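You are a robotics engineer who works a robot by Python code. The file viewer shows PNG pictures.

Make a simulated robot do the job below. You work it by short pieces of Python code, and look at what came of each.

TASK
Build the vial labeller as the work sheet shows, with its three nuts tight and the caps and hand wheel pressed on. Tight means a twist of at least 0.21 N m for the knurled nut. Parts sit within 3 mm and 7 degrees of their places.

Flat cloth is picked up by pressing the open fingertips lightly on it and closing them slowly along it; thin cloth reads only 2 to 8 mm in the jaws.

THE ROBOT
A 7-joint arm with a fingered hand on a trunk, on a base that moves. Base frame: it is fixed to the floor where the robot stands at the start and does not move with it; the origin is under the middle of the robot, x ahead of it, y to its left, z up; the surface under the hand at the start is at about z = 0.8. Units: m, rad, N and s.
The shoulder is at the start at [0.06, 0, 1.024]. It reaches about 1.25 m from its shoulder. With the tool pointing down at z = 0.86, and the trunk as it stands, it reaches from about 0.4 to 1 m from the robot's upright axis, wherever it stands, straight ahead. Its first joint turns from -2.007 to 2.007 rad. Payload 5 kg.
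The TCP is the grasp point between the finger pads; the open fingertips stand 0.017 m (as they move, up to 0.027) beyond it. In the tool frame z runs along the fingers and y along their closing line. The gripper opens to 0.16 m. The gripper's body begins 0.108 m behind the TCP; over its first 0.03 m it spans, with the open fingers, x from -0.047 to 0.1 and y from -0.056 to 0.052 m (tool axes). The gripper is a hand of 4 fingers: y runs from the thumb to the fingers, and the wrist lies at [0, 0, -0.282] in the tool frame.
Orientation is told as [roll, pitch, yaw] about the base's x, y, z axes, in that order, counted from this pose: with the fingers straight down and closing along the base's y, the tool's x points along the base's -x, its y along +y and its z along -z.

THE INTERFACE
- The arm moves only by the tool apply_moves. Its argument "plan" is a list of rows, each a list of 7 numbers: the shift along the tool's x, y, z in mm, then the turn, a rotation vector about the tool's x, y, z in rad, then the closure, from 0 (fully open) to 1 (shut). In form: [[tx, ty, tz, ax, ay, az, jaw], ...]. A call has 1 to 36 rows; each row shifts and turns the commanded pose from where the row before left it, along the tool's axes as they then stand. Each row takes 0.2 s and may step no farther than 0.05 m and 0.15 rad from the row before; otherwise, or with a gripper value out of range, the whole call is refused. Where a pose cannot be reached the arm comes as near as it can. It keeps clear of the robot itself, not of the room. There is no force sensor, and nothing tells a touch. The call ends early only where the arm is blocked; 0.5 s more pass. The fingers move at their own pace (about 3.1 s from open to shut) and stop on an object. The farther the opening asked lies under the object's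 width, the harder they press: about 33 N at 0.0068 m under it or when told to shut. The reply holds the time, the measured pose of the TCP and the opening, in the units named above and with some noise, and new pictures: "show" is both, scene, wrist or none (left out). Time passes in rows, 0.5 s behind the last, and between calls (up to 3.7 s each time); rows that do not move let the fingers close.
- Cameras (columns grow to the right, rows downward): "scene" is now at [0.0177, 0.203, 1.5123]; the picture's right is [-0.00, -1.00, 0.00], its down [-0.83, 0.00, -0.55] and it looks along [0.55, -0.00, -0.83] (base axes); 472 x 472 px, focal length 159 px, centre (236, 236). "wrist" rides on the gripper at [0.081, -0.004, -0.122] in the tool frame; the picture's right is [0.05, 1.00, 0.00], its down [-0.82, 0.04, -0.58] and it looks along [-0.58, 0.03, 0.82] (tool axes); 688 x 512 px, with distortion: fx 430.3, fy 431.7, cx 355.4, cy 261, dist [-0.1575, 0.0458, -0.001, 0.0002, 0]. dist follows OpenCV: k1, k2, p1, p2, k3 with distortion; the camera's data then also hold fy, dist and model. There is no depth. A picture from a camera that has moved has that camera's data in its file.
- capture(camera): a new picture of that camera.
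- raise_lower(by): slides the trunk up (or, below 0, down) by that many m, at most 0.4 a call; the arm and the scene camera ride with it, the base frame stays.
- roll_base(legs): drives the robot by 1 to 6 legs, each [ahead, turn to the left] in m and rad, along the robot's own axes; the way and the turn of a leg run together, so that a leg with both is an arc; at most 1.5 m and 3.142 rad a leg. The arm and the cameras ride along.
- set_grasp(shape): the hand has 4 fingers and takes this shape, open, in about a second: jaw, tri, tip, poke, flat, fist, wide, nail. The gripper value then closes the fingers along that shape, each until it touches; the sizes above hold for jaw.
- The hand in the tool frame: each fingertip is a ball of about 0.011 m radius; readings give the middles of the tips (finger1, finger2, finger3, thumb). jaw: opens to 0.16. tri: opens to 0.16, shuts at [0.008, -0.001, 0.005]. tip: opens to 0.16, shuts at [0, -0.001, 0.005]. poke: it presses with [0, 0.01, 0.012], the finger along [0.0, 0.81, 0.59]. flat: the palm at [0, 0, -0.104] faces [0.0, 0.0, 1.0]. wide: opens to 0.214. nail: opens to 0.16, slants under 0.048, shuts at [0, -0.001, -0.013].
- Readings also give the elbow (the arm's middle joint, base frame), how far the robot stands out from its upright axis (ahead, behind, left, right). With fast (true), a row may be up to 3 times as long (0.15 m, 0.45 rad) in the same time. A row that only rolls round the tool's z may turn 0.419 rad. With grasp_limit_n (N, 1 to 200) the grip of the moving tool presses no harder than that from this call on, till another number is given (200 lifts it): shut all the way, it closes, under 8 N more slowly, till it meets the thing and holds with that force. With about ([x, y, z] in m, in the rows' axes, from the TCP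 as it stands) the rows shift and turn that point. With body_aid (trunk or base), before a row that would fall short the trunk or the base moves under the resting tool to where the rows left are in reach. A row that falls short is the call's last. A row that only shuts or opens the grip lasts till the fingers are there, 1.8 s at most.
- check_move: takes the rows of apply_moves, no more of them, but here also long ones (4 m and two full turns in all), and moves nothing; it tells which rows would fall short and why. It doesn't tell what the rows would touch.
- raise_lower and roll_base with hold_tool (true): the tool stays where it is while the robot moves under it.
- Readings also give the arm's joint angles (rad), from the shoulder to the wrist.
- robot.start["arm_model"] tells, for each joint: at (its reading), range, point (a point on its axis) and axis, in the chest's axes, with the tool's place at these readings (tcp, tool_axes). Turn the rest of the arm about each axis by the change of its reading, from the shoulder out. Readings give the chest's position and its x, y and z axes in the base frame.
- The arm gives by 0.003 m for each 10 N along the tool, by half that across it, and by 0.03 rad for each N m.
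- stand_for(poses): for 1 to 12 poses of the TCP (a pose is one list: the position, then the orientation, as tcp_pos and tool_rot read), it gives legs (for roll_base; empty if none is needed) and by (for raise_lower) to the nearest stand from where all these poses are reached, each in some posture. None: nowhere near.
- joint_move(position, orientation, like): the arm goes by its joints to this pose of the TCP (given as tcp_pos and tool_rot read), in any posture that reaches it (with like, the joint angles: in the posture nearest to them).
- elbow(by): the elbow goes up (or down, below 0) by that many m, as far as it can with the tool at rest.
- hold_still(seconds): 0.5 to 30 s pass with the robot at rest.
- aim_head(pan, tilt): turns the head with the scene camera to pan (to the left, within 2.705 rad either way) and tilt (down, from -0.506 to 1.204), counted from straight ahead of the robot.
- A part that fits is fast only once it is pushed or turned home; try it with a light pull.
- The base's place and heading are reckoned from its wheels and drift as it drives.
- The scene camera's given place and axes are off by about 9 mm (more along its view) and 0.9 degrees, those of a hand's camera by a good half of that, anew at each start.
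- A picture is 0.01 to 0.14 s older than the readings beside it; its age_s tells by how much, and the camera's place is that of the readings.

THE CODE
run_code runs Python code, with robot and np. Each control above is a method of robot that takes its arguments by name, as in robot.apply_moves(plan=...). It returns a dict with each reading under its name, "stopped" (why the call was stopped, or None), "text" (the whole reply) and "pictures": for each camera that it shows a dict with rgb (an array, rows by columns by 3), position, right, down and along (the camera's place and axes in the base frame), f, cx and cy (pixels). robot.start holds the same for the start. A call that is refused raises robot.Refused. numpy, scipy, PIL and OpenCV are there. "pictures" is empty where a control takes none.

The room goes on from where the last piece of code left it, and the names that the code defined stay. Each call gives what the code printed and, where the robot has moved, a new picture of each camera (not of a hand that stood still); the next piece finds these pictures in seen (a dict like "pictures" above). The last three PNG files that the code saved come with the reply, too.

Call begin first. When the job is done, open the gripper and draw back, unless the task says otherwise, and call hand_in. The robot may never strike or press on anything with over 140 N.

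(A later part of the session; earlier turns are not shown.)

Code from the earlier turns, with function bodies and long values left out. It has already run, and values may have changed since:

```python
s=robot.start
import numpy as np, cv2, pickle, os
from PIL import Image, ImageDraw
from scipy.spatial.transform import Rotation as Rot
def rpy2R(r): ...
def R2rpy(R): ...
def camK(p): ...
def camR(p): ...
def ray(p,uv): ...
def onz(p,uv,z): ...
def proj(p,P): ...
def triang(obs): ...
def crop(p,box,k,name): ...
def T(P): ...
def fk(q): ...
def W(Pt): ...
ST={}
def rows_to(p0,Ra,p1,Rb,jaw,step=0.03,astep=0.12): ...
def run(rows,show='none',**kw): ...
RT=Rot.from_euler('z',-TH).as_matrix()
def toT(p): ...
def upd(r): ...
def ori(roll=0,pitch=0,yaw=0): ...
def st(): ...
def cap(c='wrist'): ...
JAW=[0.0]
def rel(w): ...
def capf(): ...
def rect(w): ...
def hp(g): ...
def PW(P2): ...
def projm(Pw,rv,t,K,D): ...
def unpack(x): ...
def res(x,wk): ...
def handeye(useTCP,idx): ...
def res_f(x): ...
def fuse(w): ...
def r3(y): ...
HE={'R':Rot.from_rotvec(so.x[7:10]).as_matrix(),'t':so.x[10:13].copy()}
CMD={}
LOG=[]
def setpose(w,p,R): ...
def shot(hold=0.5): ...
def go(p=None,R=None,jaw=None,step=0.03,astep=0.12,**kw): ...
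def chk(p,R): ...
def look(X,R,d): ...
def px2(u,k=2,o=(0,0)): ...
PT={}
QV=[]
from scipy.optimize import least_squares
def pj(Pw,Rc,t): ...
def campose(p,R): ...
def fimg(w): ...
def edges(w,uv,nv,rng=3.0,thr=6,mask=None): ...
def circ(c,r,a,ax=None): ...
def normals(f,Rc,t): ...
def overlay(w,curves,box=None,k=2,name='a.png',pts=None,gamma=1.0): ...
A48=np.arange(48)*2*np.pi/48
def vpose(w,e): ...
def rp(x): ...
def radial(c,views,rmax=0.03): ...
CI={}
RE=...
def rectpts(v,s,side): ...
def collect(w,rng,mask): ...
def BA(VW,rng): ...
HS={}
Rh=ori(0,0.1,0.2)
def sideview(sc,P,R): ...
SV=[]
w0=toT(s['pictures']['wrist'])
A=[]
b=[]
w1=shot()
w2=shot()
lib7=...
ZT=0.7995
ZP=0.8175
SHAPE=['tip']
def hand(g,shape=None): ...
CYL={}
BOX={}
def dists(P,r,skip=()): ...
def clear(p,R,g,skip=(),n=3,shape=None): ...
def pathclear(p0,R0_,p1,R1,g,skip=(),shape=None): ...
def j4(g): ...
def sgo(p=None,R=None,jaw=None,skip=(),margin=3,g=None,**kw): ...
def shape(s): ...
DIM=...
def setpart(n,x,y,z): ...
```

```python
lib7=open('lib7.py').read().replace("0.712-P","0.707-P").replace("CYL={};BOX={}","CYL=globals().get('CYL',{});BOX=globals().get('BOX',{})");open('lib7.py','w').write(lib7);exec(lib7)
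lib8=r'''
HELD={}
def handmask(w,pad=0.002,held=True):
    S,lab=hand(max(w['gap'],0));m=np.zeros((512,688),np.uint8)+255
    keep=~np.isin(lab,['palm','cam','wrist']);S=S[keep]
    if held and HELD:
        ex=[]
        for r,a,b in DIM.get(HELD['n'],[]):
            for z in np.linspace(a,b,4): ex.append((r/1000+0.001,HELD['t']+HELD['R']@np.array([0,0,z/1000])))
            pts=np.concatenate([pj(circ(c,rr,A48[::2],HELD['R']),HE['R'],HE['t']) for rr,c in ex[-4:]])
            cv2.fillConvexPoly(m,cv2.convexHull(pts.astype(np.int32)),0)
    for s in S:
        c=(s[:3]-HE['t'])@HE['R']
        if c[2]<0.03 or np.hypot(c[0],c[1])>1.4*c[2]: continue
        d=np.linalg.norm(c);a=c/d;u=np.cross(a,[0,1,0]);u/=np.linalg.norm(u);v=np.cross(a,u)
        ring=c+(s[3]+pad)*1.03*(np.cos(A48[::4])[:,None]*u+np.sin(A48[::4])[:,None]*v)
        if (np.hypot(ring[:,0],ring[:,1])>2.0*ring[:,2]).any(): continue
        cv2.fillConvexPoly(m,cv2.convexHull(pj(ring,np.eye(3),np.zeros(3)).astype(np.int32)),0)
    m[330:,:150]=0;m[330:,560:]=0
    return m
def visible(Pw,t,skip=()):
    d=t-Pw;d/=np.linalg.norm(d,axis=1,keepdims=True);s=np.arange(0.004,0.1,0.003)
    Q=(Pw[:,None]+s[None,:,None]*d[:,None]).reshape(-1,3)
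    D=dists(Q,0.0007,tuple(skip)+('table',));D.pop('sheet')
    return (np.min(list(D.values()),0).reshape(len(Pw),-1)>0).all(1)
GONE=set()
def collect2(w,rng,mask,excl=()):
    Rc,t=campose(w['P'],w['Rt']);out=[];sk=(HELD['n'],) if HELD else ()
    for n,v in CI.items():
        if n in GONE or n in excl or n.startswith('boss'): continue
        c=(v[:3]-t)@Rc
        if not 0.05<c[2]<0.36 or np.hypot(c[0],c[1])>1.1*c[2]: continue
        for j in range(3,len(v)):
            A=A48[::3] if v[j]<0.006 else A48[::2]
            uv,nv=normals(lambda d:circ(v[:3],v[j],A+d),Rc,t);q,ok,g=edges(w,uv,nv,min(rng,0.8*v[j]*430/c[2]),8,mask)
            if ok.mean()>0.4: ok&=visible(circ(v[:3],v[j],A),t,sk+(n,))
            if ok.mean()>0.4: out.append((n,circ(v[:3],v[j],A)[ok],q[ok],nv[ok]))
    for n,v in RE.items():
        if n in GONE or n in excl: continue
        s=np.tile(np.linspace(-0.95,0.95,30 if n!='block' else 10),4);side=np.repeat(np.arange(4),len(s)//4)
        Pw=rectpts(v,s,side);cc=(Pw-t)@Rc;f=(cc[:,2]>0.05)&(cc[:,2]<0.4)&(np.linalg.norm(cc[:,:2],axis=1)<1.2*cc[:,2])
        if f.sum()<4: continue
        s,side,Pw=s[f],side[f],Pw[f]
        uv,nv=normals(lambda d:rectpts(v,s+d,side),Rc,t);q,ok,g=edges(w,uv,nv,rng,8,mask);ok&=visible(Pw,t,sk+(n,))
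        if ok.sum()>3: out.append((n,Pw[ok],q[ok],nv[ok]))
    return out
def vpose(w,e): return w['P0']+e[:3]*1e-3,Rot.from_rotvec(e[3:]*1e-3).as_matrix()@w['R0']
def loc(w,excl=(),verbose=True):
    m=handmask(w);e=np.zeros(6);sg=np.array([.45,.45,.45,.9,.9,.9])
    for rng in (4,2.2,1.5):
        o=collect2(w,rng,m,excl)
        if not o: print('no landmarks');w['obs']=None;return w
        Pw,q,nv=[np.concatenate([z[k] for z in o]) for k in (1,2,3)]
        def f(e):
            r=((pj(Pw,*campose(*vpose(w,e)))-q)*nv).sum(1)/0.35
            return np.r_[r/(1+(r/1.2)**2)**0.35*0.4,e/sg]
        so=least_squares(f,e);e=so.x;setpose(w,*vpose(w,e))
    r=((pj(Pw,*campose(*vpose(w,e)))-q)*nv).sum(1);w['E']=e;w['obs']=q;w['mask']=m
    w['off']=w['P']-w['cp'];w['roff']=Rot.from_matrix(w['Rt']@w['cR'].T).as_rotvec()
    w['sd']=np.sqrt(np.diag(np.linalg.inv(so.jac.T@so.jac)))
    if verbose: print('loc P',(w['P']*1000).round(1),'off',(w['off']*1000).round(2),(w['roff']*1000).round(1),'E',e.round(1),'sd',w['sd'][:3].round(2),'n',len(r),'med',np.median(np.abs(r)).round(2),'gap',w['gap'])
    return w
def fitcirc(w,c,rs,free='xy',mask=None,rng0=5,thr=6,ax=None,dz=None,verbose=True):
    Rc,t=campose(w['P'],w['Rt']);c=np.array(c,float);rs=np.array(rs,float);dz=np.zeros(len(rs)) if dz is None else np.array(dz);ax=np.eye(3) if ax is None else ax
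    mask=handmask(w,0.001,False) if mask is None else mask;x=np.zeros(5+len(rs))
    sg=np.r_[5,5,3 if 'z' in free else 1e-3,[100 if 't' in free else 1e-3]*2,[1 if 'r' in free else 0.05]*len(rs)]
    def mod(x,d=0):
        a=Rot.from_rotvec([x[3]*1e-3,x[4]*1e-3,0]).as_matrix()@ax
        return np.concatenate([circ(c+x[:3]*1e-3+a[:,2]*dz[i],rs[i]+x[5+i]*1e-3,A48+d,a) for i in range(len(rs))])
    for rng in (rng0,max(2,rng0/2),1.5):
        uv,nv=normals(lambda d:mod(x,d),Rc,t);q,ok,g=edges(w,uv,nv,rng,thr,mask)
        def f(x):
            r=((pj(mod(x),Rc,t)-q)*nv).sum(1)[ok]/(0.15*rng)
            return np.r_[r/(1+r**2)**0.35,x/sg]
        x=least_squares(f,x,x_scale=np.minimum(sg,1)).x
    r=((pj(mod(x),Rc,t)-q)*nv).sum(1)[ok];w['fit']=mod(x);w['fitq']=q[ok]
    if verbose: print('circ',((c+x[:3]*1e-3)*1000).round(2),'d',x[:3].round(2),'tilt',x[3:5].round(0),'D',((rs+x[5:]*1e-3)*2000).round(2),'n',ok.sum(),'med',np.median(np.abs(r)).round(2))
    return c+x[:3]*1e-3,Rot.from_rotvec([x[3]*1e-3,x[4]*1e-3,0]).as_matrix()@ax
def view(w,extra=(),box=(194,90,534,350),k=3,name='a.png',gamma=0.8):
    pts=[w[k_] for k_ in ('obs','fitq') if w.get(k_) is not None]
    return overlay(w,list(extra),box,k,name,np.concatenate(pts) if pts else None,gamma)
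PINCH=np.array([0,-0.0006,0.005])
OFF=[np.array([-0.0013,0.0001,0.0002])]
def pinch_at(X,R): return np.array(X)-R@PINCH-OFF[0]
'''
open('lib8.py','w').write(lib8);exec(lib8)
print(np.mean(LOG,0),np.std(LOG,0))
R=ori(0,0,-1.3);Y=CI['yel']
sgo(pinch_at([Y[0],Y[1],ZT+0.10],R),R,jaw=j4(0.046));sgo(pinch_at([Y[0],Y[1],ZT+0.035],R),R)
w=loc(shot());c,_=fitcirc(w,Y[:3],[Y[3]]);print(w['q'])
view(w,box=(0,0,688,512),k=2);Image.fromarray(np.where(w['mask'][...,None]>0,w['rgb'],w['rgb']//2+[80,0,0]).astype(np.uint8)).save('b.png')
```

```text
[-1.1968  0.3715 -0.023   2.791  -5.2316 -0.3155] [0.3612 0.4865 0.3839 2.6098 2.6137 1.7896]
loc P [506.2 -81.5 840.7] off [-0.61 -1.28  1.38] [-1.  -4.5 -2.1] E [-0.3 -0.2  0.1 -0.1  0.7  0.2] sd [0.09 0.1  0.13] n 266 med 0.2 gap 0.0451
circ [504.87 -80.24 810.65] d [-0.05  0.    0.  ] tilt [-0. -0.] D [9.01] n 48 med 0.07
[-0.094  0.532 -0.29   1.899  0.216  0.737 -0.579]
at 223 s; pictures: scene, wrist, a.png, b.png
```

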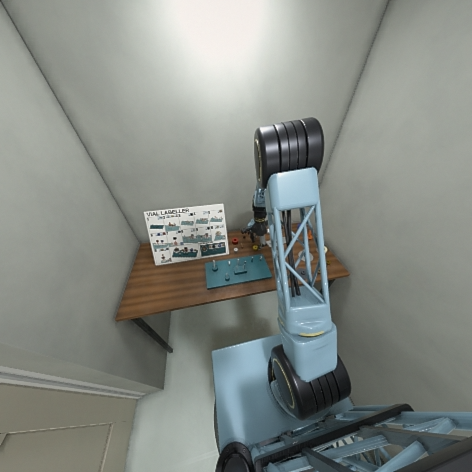

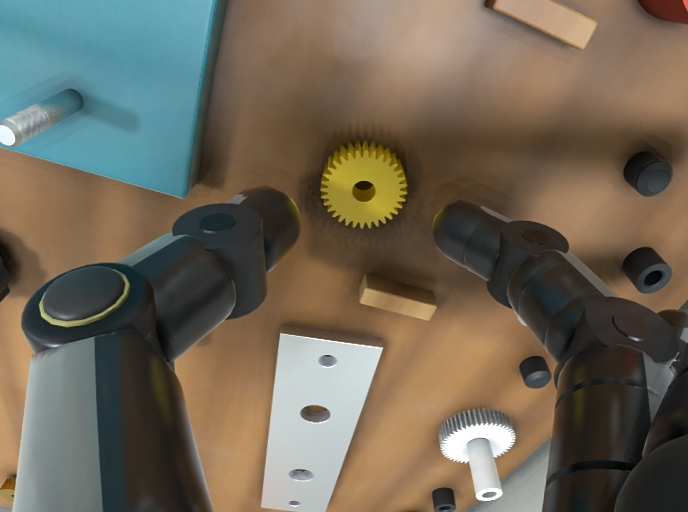

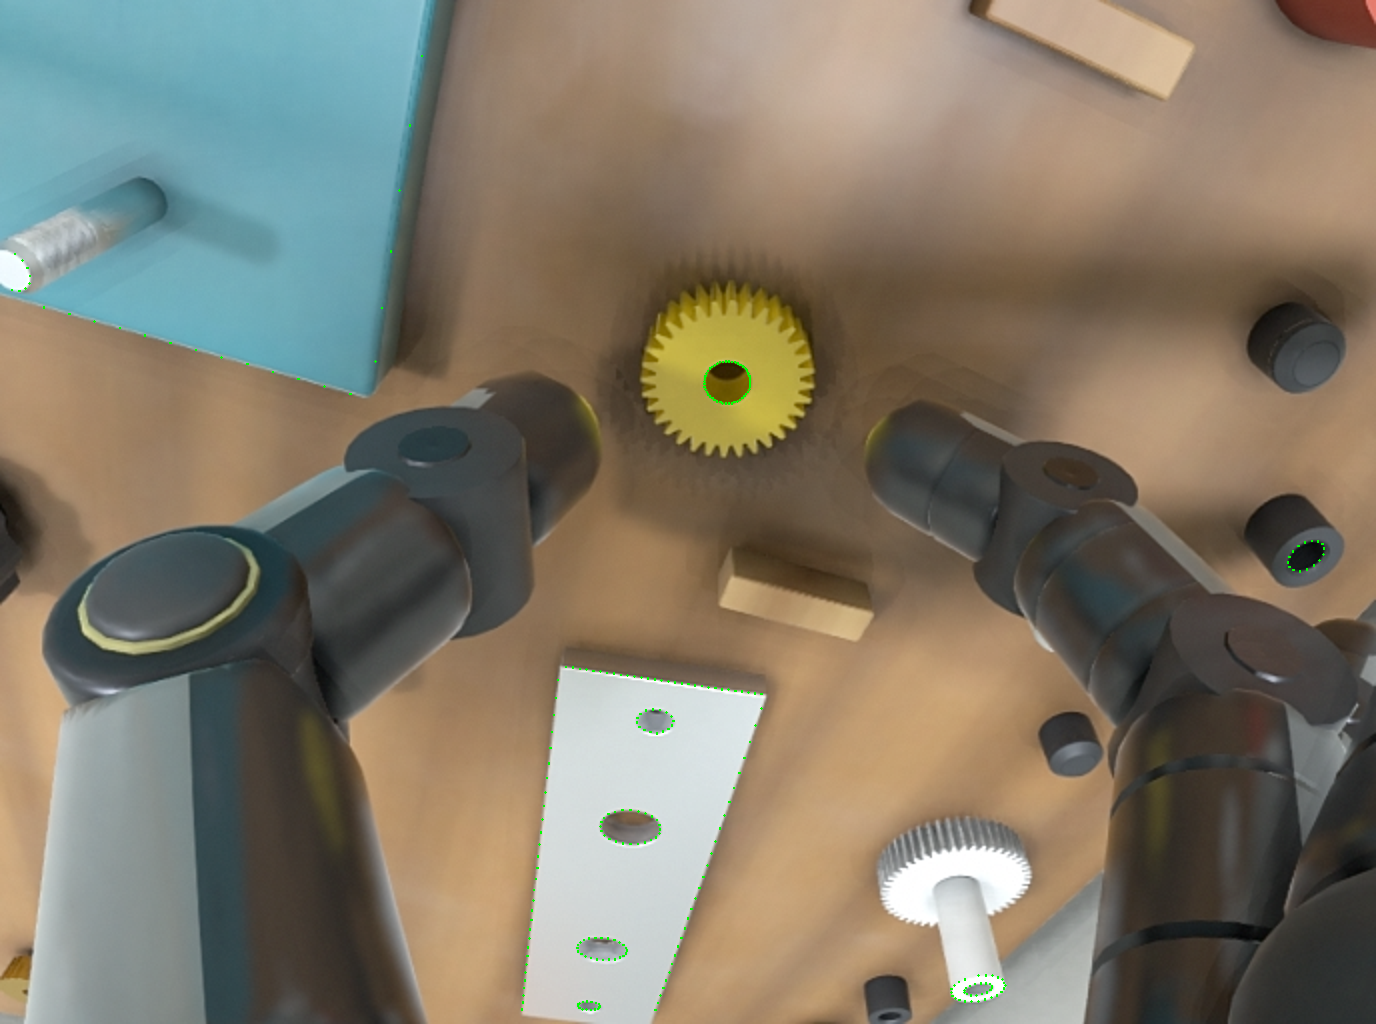

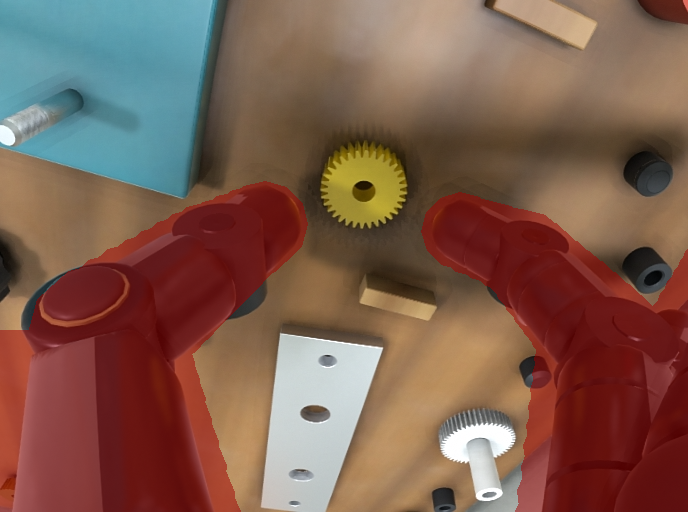

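```python
lib9=r'''
def pinchpos(w): return w['P']+w['Rt']@PINCH
def rel_go(d,jaw=None,**kw): return go(CMD['p']+np.array(d,float),jaw=jaw,**kw)
def servo(X,pt=None,tol=0.00025,n=4,excl=(),w=None,Rw=None,zt=0.0005,verbose=True):
    # bring tool point pt (tool axes) to X, by the camera
    pt=PINCH if pt is None else pt
    for i in range(n+1):
        if w is None: w=loc(shot(),excl,False)
        R=CMD['R'];Rn_=w['Rt'];ang=0
        if Rw is not None:
            dR=Rw@w['Rt'].T;ang=np.linalg.norm(Rot.from_matrix(dR).as_rotvec())
            if ang>0.003: R=dR@R;Rn_=Rw
        e=np.array(X)-(w['P']+w['Rt']@pt)
        if verbose: print(' servo err',(e*1000).round(2),'ang',round(ang*1000,1),'sd',w.get('sd',np.zeros(3))[:3].round(2))
        if (np.hypot(*e[:2])<tol and abs(e[2])<zt and ang<0.006) or i==n: return w
        d=np.array(X)-(w['P']+Rn_@pt)
        if np.linalg.norm(d)>0.008: raise RuntimeError('large servo step')
        go(CMD['p']+d,R);w=None
'''
open('lib9.py','w').write(lib9);exec(lib9)
w=servo([Y[0],Y[1],ZT+0.035],w=w)
rel_go([0,0,-0.016],step=0.005)
for i in range(5):
    w=loc(shot());print('   pinch',((pinchpos(w)-[Y[0],Y[1],ZT])*1000).round(2),w['tips'][[1,3]].tolist())
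    if i==0: off0=w['off'][2]
    if w['off'][2]-off0>0.0012 or i==4: break
    rel_go([0,0,-0.0015])
view(w);
```

```text
servo err [-0.71  1.38 -1.18] ang 0 sd [0.09 0.1  0.13]
 servo err [ 0.34 -0.28  0.43] ang 0 sd [0.09 0.1  0.12]
 servo err [ 0.33 -0.24  0.41] ang 0 sd [0.09 0.1  0.12]
 servo err [-0.77  0.01 -0.28] ang 0 sd [0.09 0.11 0.13]
 servo err [ 0.19 -0.4  -0.32] ang 0 sd [0.09 0.1  0.13]
loc P [505.5 -80.4 823.2] off [-0.5  -1.08  0.53] [-2.  -3.  -2.7] E [ 0.6  0.8 -1.4  0.9  0.1  0.4] sd [0.08 0.16 0.18] n 173 med 0.17 gap 0.0451
   pinch [ 0.01 -0.32 18.72] [[0.0001, 0.0331, 0.0063], [0.0007, -0.0344, 0.0041]]
loc P [505.5 -80.4 822. ] off [-0.48 -1.04  0.8 ] [-2.  -3.1 -2.2] E [ 0.2 -0.4  0.2  0.  -0.1 -0.2] sd [0.08 0.15 0.17] n 173 med 0.16 gap 0.0451
   pinch [ 0.03 -0.28 17.49] [[0.0001, 0.0331, 0.0063], [0.0007, -0.0344, 0.0041]]
loc P [505.7 -80.5 820.4] off [-0.33 -1.14  0.66] [-1.9 -3.4 -2.5] E [-0.5  0.4 -0.2  0.2 -0.1 -0.2] sd [0.08 0.15 0.18] n 170 med 0.18 gap 0.0451
   pinch [ 0.18 -0.39 15.85] [[0.0001, 0.0331, 0.0063], [0.0007, -0.0344, 0.0041]]
loc P [504.8 -80.4 818.4] off [-1.19 -1.04  0.23] [-1.3 -3.7 -2.9] E [-0.1  0.5 -0.3  0.3  0.1  0.5] sd [0.09 0.17 0.19] n 160 med 0.16 gap 0.0452
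   pinch [-0.68 -0.28 13.91] [[0.0001, 0.0331, 0.0063], [0.0007, -0.0344, 0.0041]]
loc P [504.9 -80.3 818.2] off [-1.06 -0.94  1.52] [-1.6 -2.6 -3.1] E [-0.   0.6 -0.3  0.3 -0.1  0.4] sd [0.09 0.17 0.19] n 160 med 0.15 gap 0.046
   pinch [-0.55 -0.18 13.7 ] [[0.0001, 0.0331, 0.0063], [0.0005, -0.0358, 0.0038]]
at 233 s; pictures: scene, wrist, a.png
```

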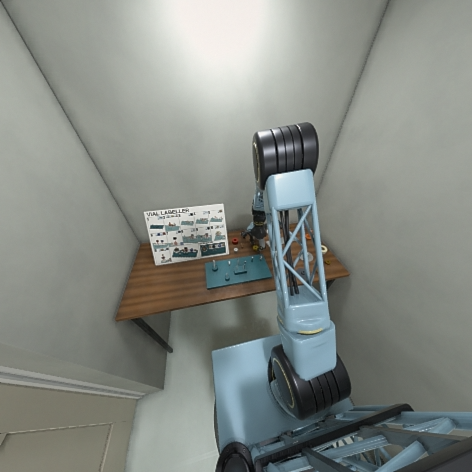

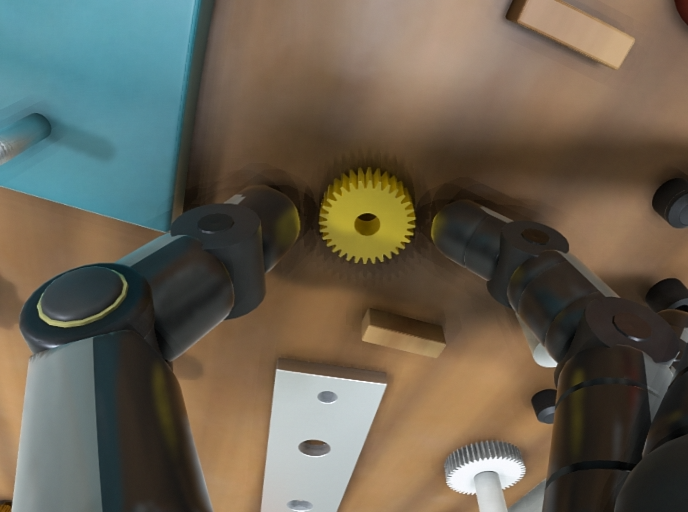

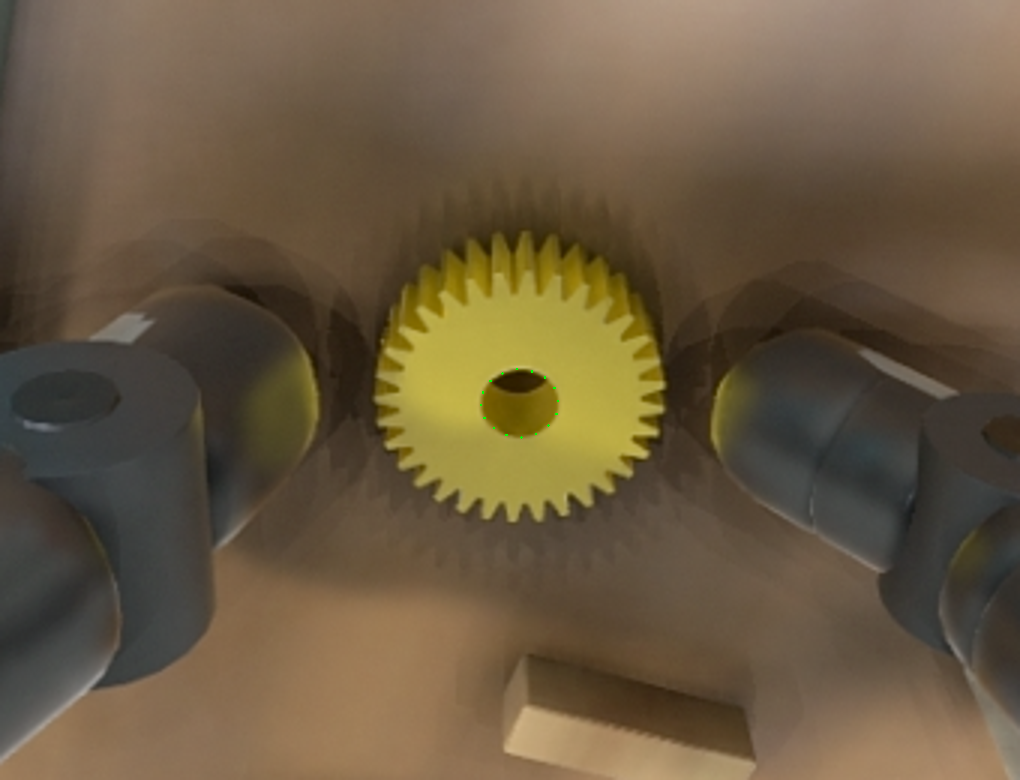

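```python
rel_go([0.0004,0,0.002])
w=loc(shot());print('pinch',((pinchpos(w)-[Y[0],Y[1],ZT])*1000).round(2))
go(jaw=j4(0.024),grasp_limit_n=8);w=loc(shot(1.5),('yel',));print(w['tips'][[1,3]].tolist())
c,ax=fitcirc(w,Y[:3],[0.0045],'xyt');view(w,name='a.png');g0=w
print('in tool',(w['Rt'].T@(c-w['P'])*1000).round(2))
ct=w['Rt'].T@(c-w['P'])
rel_go([0,0,0.02],step=0.005);w=loc(shot(),('yel',));c,ax=fitcirc(w,w['P']+w['Rt']@ct,[0.0045],'xyt');view(w,name='b.png')
print('in tool',(w['Rt'].T@(c-w['P'])*1000).round(2),w['tips'][[1,3]].tolist())
```

```text
loc P [505.8 -80.  819.5] off [-0.63 -0.68  0.78] [-1.  -3.3 -2.5] E [ 0.5 -0.9 -0.2  0.6  0.2  0.1] sd [0.1  0.18 0.2 ] n 164 med 0.17 gap 0.0469
pinch [ 0.28  0.09 14.97]
loc P [505.7 -79.9 819.7] off [-0.67 -0.59  1.03] [-1.1 -3.2 -2.4] E [ 0.5 -0.8 -0.2  0.5  0.2  0.1] sd [0.11 0.2  0.21] n 149 med 0.17 gap 0.0262
[[0.0006, 0.0221, 0.0055], [-0.0001, -0.025, 0.0038]]
circ [504.99 -80.06 810.65] d [0.07 0.18 0.  ] tilt [-7.  3.] D [9.03] n 48 med 0.09
in tool [ 0.06 -0.77  9.07]
loc P [505.6 -79.9 838.7] off [-0.79 -0.63 -0.  ] [-0.9 -3.6 -2.8] E [-0.3 -0.2 -0.2  0.6  0.8  0.8] sd [0.1  0.11 0.13] n 242 med 0.18 gap 0.0262
circ [504.87 -79.99 829.62] d [-0.01  0.11 -0.  ] tilt [-59. -23.] D [8.83] n 48 med 0.13
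in tool [ 0.16 -0.75  9.07] [[0.0006, 0.0221, 0.0055], [-0.0001, -0.025, 0.0038]]
at 239 s; pictures: scene, wrist, a.png, b.png
```

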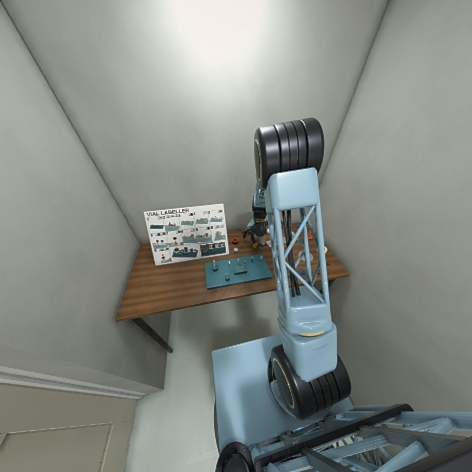

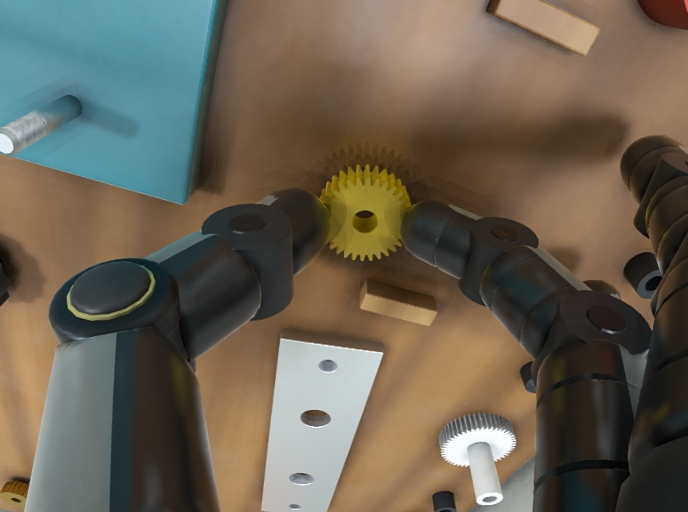

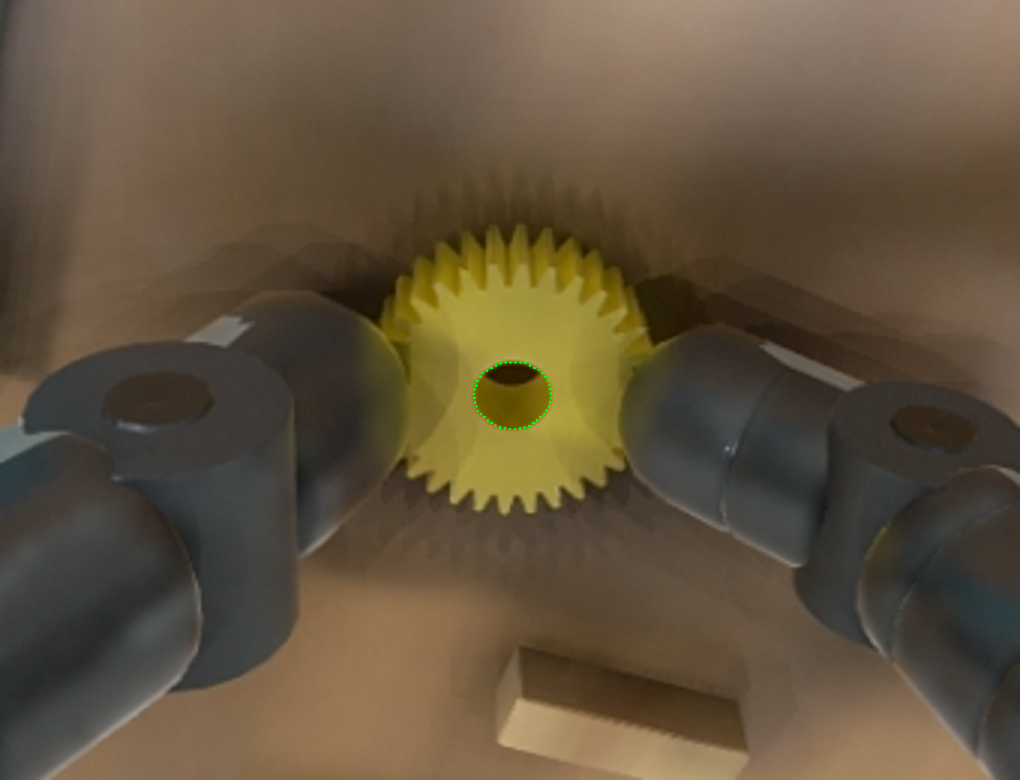

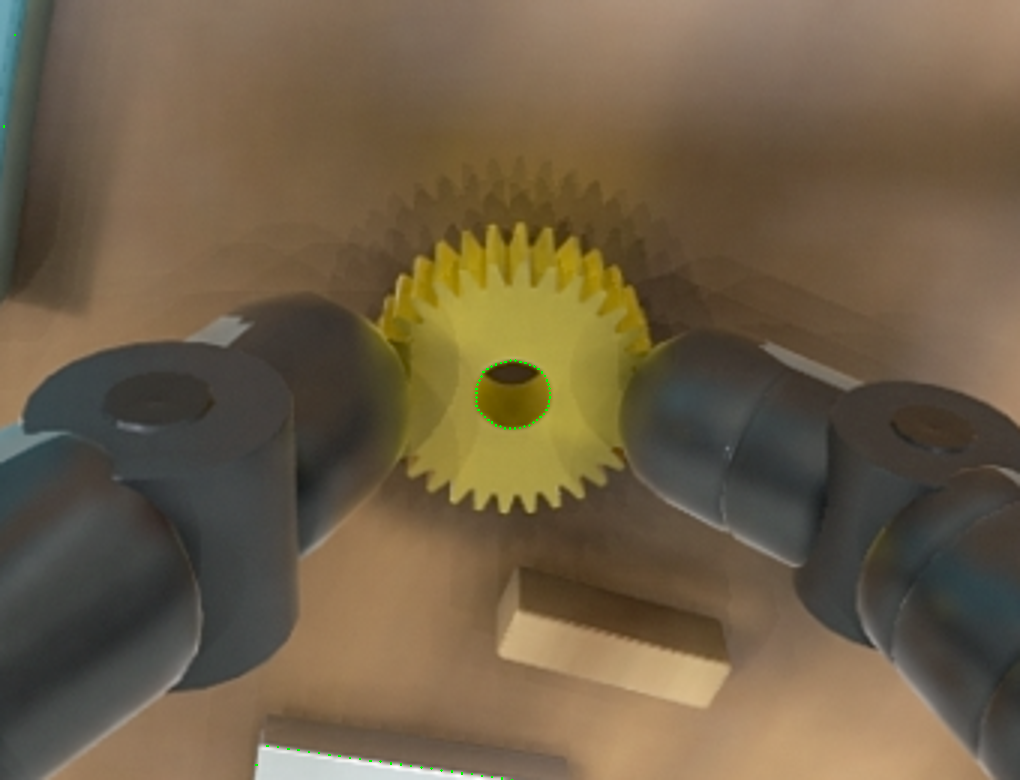

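```python
print(w['tips'])
def take(n,w,top,ax=np.eye(3),h=None):
    h=max(b for r,a,b in DIM[n])/1000 if h is None else h
    HELD.clear();HELD.update(n=n,R=w['Rt'].T@ax,h=h,t=w['Rt'].T@(top-ax[:,2]*h-w['P']));GONE.add(n);CYL.pop(n,None)
    print('held bottom in tool',(HELD['t']*1000).round(2))
take('yel',g0,np.array([0.50499,-0.08006,0.81065]))
def carry_to(X,R,zsafe,skip=()):
    # X: where the held part's bottom centre goes
    p=np.array(X)-R@HELD['t']-OFF[0];zb=(CMD['p']+CMD['R']@HELD['t'])[2]
    if zb<zsafe: sgo(CMD['p']+[0,0,zsafe-zb],step=0.015,skip=('table',)+tuple(skip),margin=1)
    sgo(p+[0,0,max(0,zsafe-X[2])],R,step=0.02,astep=0.08)
    if X[2]<zsafe: sgo(p,R,step=0.012,skip=skip,margin=2)
P_=CI['pY'];R=ori(0,0,-0.9)
print(clear(np.array([P_[0],P_[1],ZP])-R@HELD['t'],R,0.04,('plate','pY'),4))
carry_to([P_[0],P_[1],P_[2]+0.012],R,0.90)
w=loc(shot());print(w['tips']);c,_=fitcirc(w,w['P']+w['Rt']@(HELD['t']+HELD['R'][:,2]*HELD['h']),[0.0045]);view(w,box=(0,0,688,512),k=2)
```

```text
[[ 0.0299  0.0942  0.0052]
 [ 0.0006  0.0221  0.0055]
 [-0.0297  0.0953  0.0054]
 [-0.0001 -0.025   0.0038]]
held bottom in tool [ 0.08 -0.8  20.27]
[(7.1, 'sheet', 'spare'), (15.5, 'pW', 'thumb'), (15.6, 'block', 'thumb'), (16.8, 'pO', 'finger')]
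loc P [396.4  15.7 862.3] off [-0.74 -0.53  0.38] [ 0.2 -3.1 -4.9] E [ 0.3  0.5 -0.2 -0.5  0.1 -0.2] sd [0.06 0.08 0.12] n 241 med 0.21 gap 0.0262
[[ 0.0299  0.0942  0.0052]
 [ 0.0006  0.0221  0.0055]
 [-0.0297  0.0953  0.0054]
 [-0.0001 -0.025   0.0038]]
circ [395.63  15.38 853.26] d [-0.14  0.12  0.  ] tilt [-0. -0.] D [9.05] n 48 med 0.08
at 244 s; pictures: scene, wrist, a.png
```

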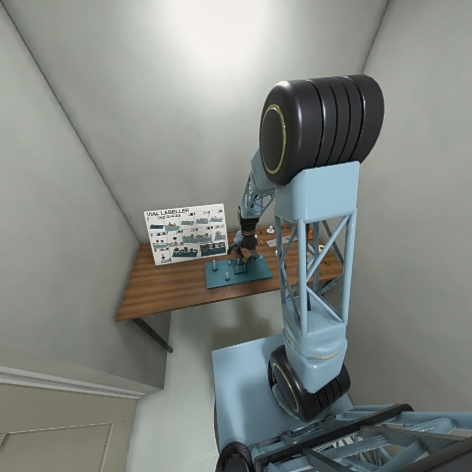

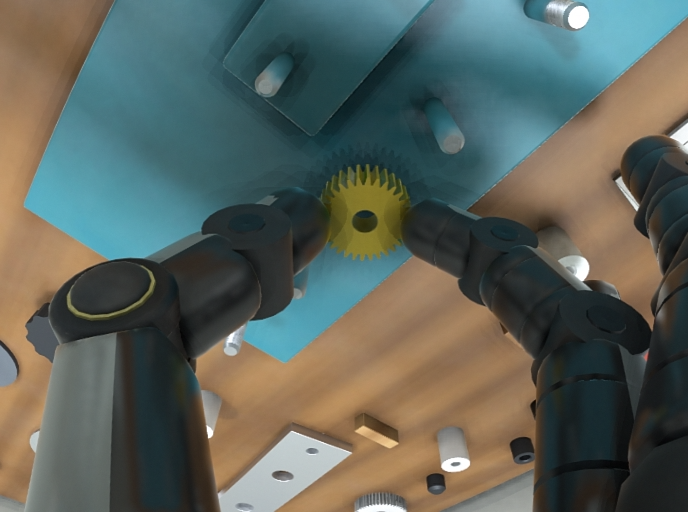

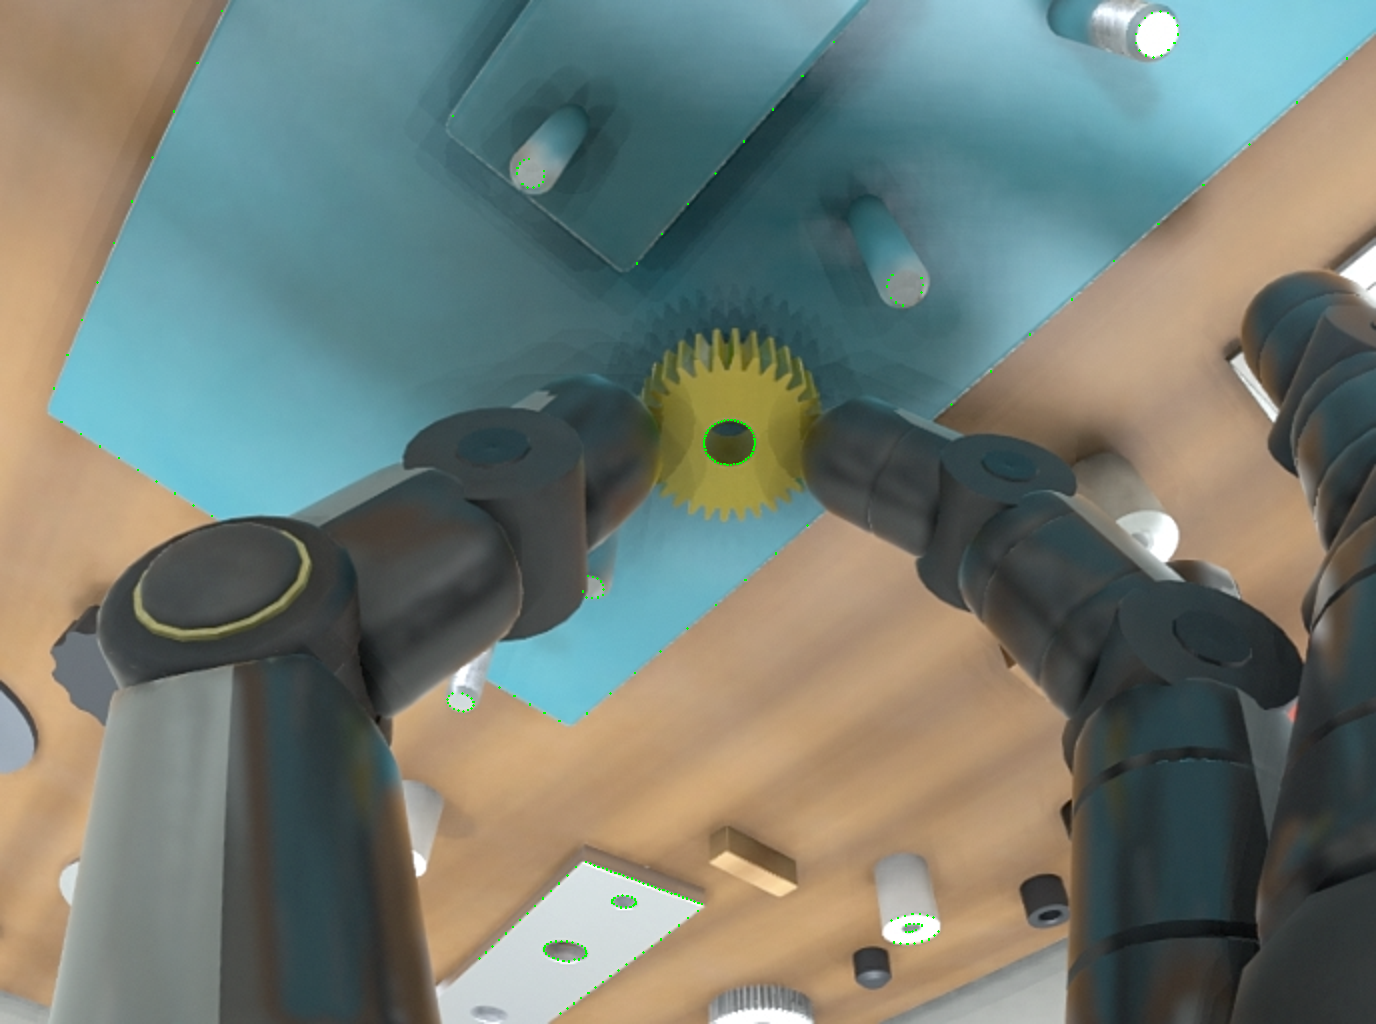

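```python
l7=open('lib7.py').read()
l7=l7.replace("""            seg([x,125,-15],[x,38,-100],11.5,14,'spare');S.append([x,137,-19,3.5]);lab.append('spare')""",
"""            if SPARE[0] in ('up','both'):
                seg([x,125,-15],[x,38,-100],11.5,14,'spare');S.append([x,138,-19,3.5]);lab.append('spare')
            if SPARE[0] in ('down','both'):
                seg([x,95,5.5],[x,92,-17],11,12,'spareD');seg([x,92,-17],[x,76,-58],12,13.5,'spareD');seg([x,76,-58],[x,38,-100],13.5,13,'spareD');S.append([x,103,14,3.5]);lab.append('spareD')
            if SPARE[0]=='both': seg([x,112,-2],[x,38,-100],12,13,'spareM')""").replace("SHAPE=['tip']","SHAPE=globals().get('SHAPE',['tip']);SPARE=globals().get('SPARE',['both'])")
l7=l7.replace("tt+[0,-4,11.5],3.5","tt+[0,-4,11.3],3.5").replace("ft+[0,2,11.5],3.5","ft+[0,2,9.3],3.5")
open('lib7.py','w').write(l7);exec(l7)
for yw in np.arange(-1.5,-0.55,0.1):
    R=ori(0,0,yw);print(round(yw,2),[clear(np.array([P_[0],P_[1],ZP+dz])-R@HELD['t'],R,0.034,('plate','pY'),2) for dz in (0,0.004)])
print(np.array([h['tips'][0] for h in HS['tip']]))
```

```text
-1.5 [[(-5.2, 'wr1', 'spareD'), (-2.7, 'block', 'thumb')], [(-2.4, 'block', 'thumb'), (-1.2, 'wr1', 'spareD')]]
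-1.4 [[(0.4, 'block', 'thumb'), (0.4, 'wr1', 'spareD')], [(0.4, 'block', 'thumb'), (2.9, 'wr1', 'spareD')]]
-1.3 [[(0.5, 'sheet', 'spare'), (3.3, 'block', 'thumb')], [(1.5, 'sheet', 'spare'), (3.3, 'block', 'thumb')]]
-1.2 [[(-0.6, 'sheet', 'spare'), (5.0, 'wr1', 'spareD')], [(1.4, 'sheet', 'spare'), (6.1, 'block', 'thumb')]]
-1.1 [[(-2.6, 'wr1', 'spareD'), (6.7, 'sheet', 'spare')], [(-1.0, 'wr1', 'spareD'), (8.7, 'sheet', 'spare')]]
-1.0 [[(-5.2, 'wr1', 'spareD'), (11.6, 'block', 'thumb')], [(-1.2, 'wr1', 'spareD'), (11.6, 'block', 'thumb')]]
-0.9 [[(-4.2, 'wr1', 'spareD'), (6.9, 'sheet', 'spare')], [(-1.2, 'wr1', 'spareD'), (6.9, 'sheet', 'spare')]]
-0.8 [[(-2.3, 'sheet', 'spare'), (-0.1, 'wr1', 'spareD')], [(-0.3, 'sheet', 'spare'), (2.7, 'wr1', 'spareD')]]
-0.7 [[(2.0, 'sheet', 'spare'), (8.5, 'wr1', 'spareD')], [(4.0, 'sheet', 'spare'), (8.6, 'pW', 'thumb')]]
-0.6 [[(5.0, 'pW', 'thumb2'), (7.2, 'pO', 'finger')], [(5.0, 'pW', 'thumb2'), (7.2, 'pO', 'finger')]]
[[ 0.0296  0.1215 -0.0118]
 [ 0.0304  0.1253 -0.0147]
 [ 0.0297  0.1251 -0.0148]
 [ 0.0307  0.1247 -0.0145]
 [ 0.0303  0.1251 -0.0151]
 [ 0.0297  0.1251 -0.0157]]
at 244 s; pictures: none, as the robot has not moved
```

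```python
def heldfit(w,rs,dz=None,free='xy',verbose=True,**kw):
    ax=w['Rt']@HELD['R'];top=w['P']+w['Rt']@HELD['t']+ax[:,2]*HELD['h']
    return fitcirc(w,top,rs,free,ax=ax,dz=dz,verbose=verbose,**kw)
def heldpos(w): return w['P']+w['Rt']@HELD['t']
def descend(X,zs,rs,lim=0.0015,corr=True,dz=None):
    w=loc(shot(),verbose=False);off0=w['off'][2];top0=None
    for z in zs:
        e=np.array([X[0],X[1],z])-heldpos(w)
        if not corr: e[:2]=0
        e[:2]=np.clip(e[:2],-0.0006,0.0006)*0.7
        rel_go(e,step=0.002);w=loc(shot(),verbose=False);b=heldpos(w)
        s_=''
        if rs:
            c,_=heldfit(w,rs,dz,verbose=False);s_=(w['Rt'].T@(c-w['P'])-HELD['t']-HELD['R'][:,2]*HELD['h'])*1000
            print(' z',round(z*1000,1),'bottom',((b-[X[0],X[1],0])*1000).round(2),'lag',round((w['off'][2]-off0)*1000,2),'slip',s_.round(2),'gap',w['gap'])
        else: print(' z',round(z*1000,1),'bottom',((b-[X[0],X[1],0])*1000).round(2),'lag',round((w['off'][2]-off0)*1000,2),'gap',w['gap'])
        if w['off'][2]-off0>lim or (rs and np.linalg.norm(s_)>0.9): print('RESISTANCE');break
    return w
R=ori(0,0,-0.65);SPARE[0]='down'
print(clear(np.array([P_[0],P_[1],ZP+0.003])-R@HELD['t'],R,0.038,('plate','pY'),3))
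sgo(np.array([P_[0],P_[1],P_[2]+0.003])-R@HELD['t']-w['off'],R,skip=('pY',),step=0.004,astep=0.06)
w=servo([P_[0],P_[1],P_[2]+0.002],HELD['t'],tol=0.0004,n=3,zt=0.001)
w=descend(P_,[P_[2]-0.001,P_[2]-0.004,ZP+0.005,ZP+0.002],[0.0045]);view(w);
```

```text
[(7.2, 'pW', 'thumb'), (9.0, 'pO', 'finger'), (14.2, 'sheet', 'spareD')]
 servo err [-0.98 -0.08 -1.4 ] ang 0 sd [0.08 0.07 0.11]
 servo err [ 0.29 -0.39  0.2 ] ang 0 sd [0.08 0.07 0.12]
 servo err [0.45 0.49 0.35] ang 0 sd [0.08 0.08 0.12]
 servo err [-0.23  0.34 -0.32] ang 0 sd [0.08 0.07 0.11]
 z 828.9 bottom [  0.38  -0.23 829.3 ] lag 0.42 slip [ 0.19 -0.03 -0.  ] gap 0.026
 z 825.9 bottom [ -0.47   0.1  825.65] lag 0.18 slip [ 0.15 -0.03 -0.  ] gap 0.026
 z 822.5 bottom [ -0.34   0.18 822.24] lag -0.08 slip [ 0.18 -0.07 -0.  ] gap 0.026
 z 819.5 bottom [ -0.2   -0.57 819.49] lag -0.09 slip [ 0.45 -0.   -0.  ] gap 0.0254
at 255 s; pictures: scene, wrist, a.png
```

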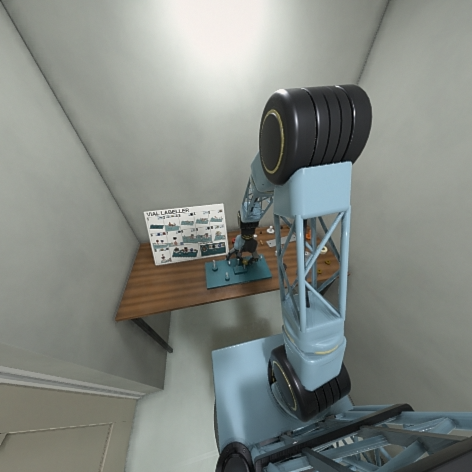

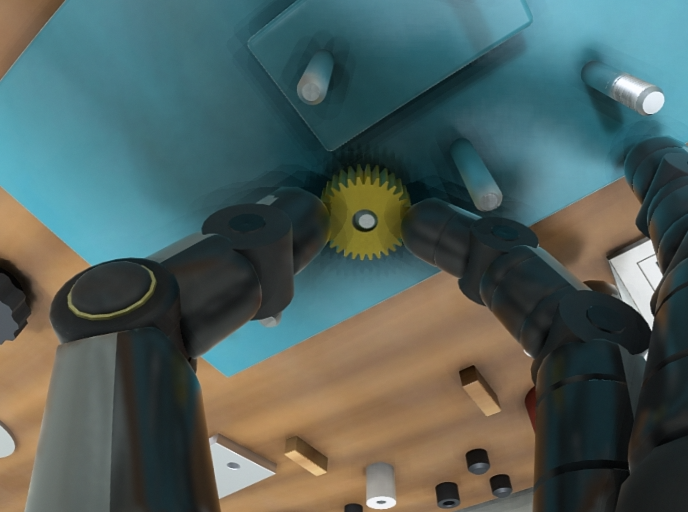

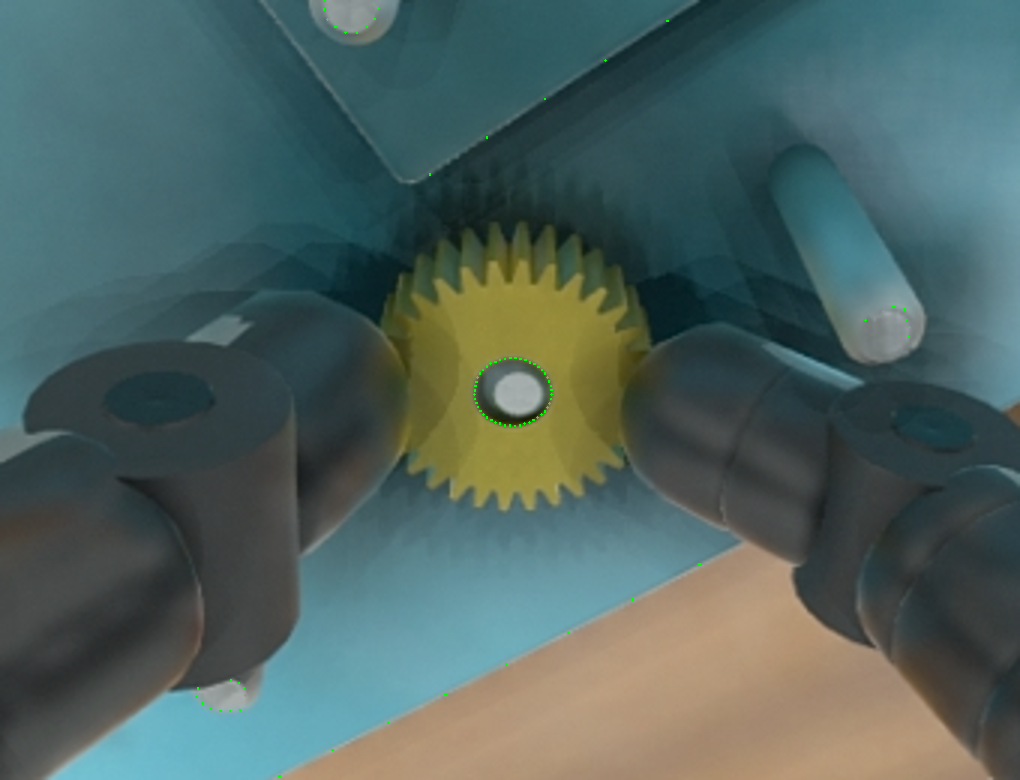

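```python
def release(g,up=0.05):
    go(jaw=j4(g));w=shot(1.0);print('tips',(w['tips']*1000).round(0).tolist(),w['gap'])
    HELD.clear();rel_go([0,0,up],step=0.008);return w
wr_=release(0.036,0.06);SPARE[0]='both';setpart('yel',P_[0],P_[1],ZP)
w=loc(shot(),('pY',));print(w['tips']);view(w,box=(214,40,514,260),k=4)
fitcirc(w,[P_[0],P_[1],ZP+0.0112],[0.0045],rng0=2);
```

```text
tips [[30.0, 125.0, -15.0], [0.0, 27.0, 7.0], [-30.0, 122.0, -12.0], [0.0, -30.0, 4.0]] 0.0362
loc P [395.3  16.2 900. ] off [-0.98 -1.    0.75] [-1.5  0.2 -8.8] E [-0.2  0.9 -0.6 -0.1 -0.3  0. ] sd [0.1  0.11 0.16] n 183 med 0.2 gap 0.0362
[[ 0.03    0.1247 -0.0152]
 [ 0.0002  0.0271  0.0067]
 [-0.0298  0.122  -0.0125]
 [ 0.     -0.0299  0.004 ]]
circ [394.97  15.55 828.7 ] d [-0.18 -0.33  0.  ] tilt [-0. -0.] D [9.17] n 47 med 0.06
at 260 s; pictures: scene, wrist, a.png
```

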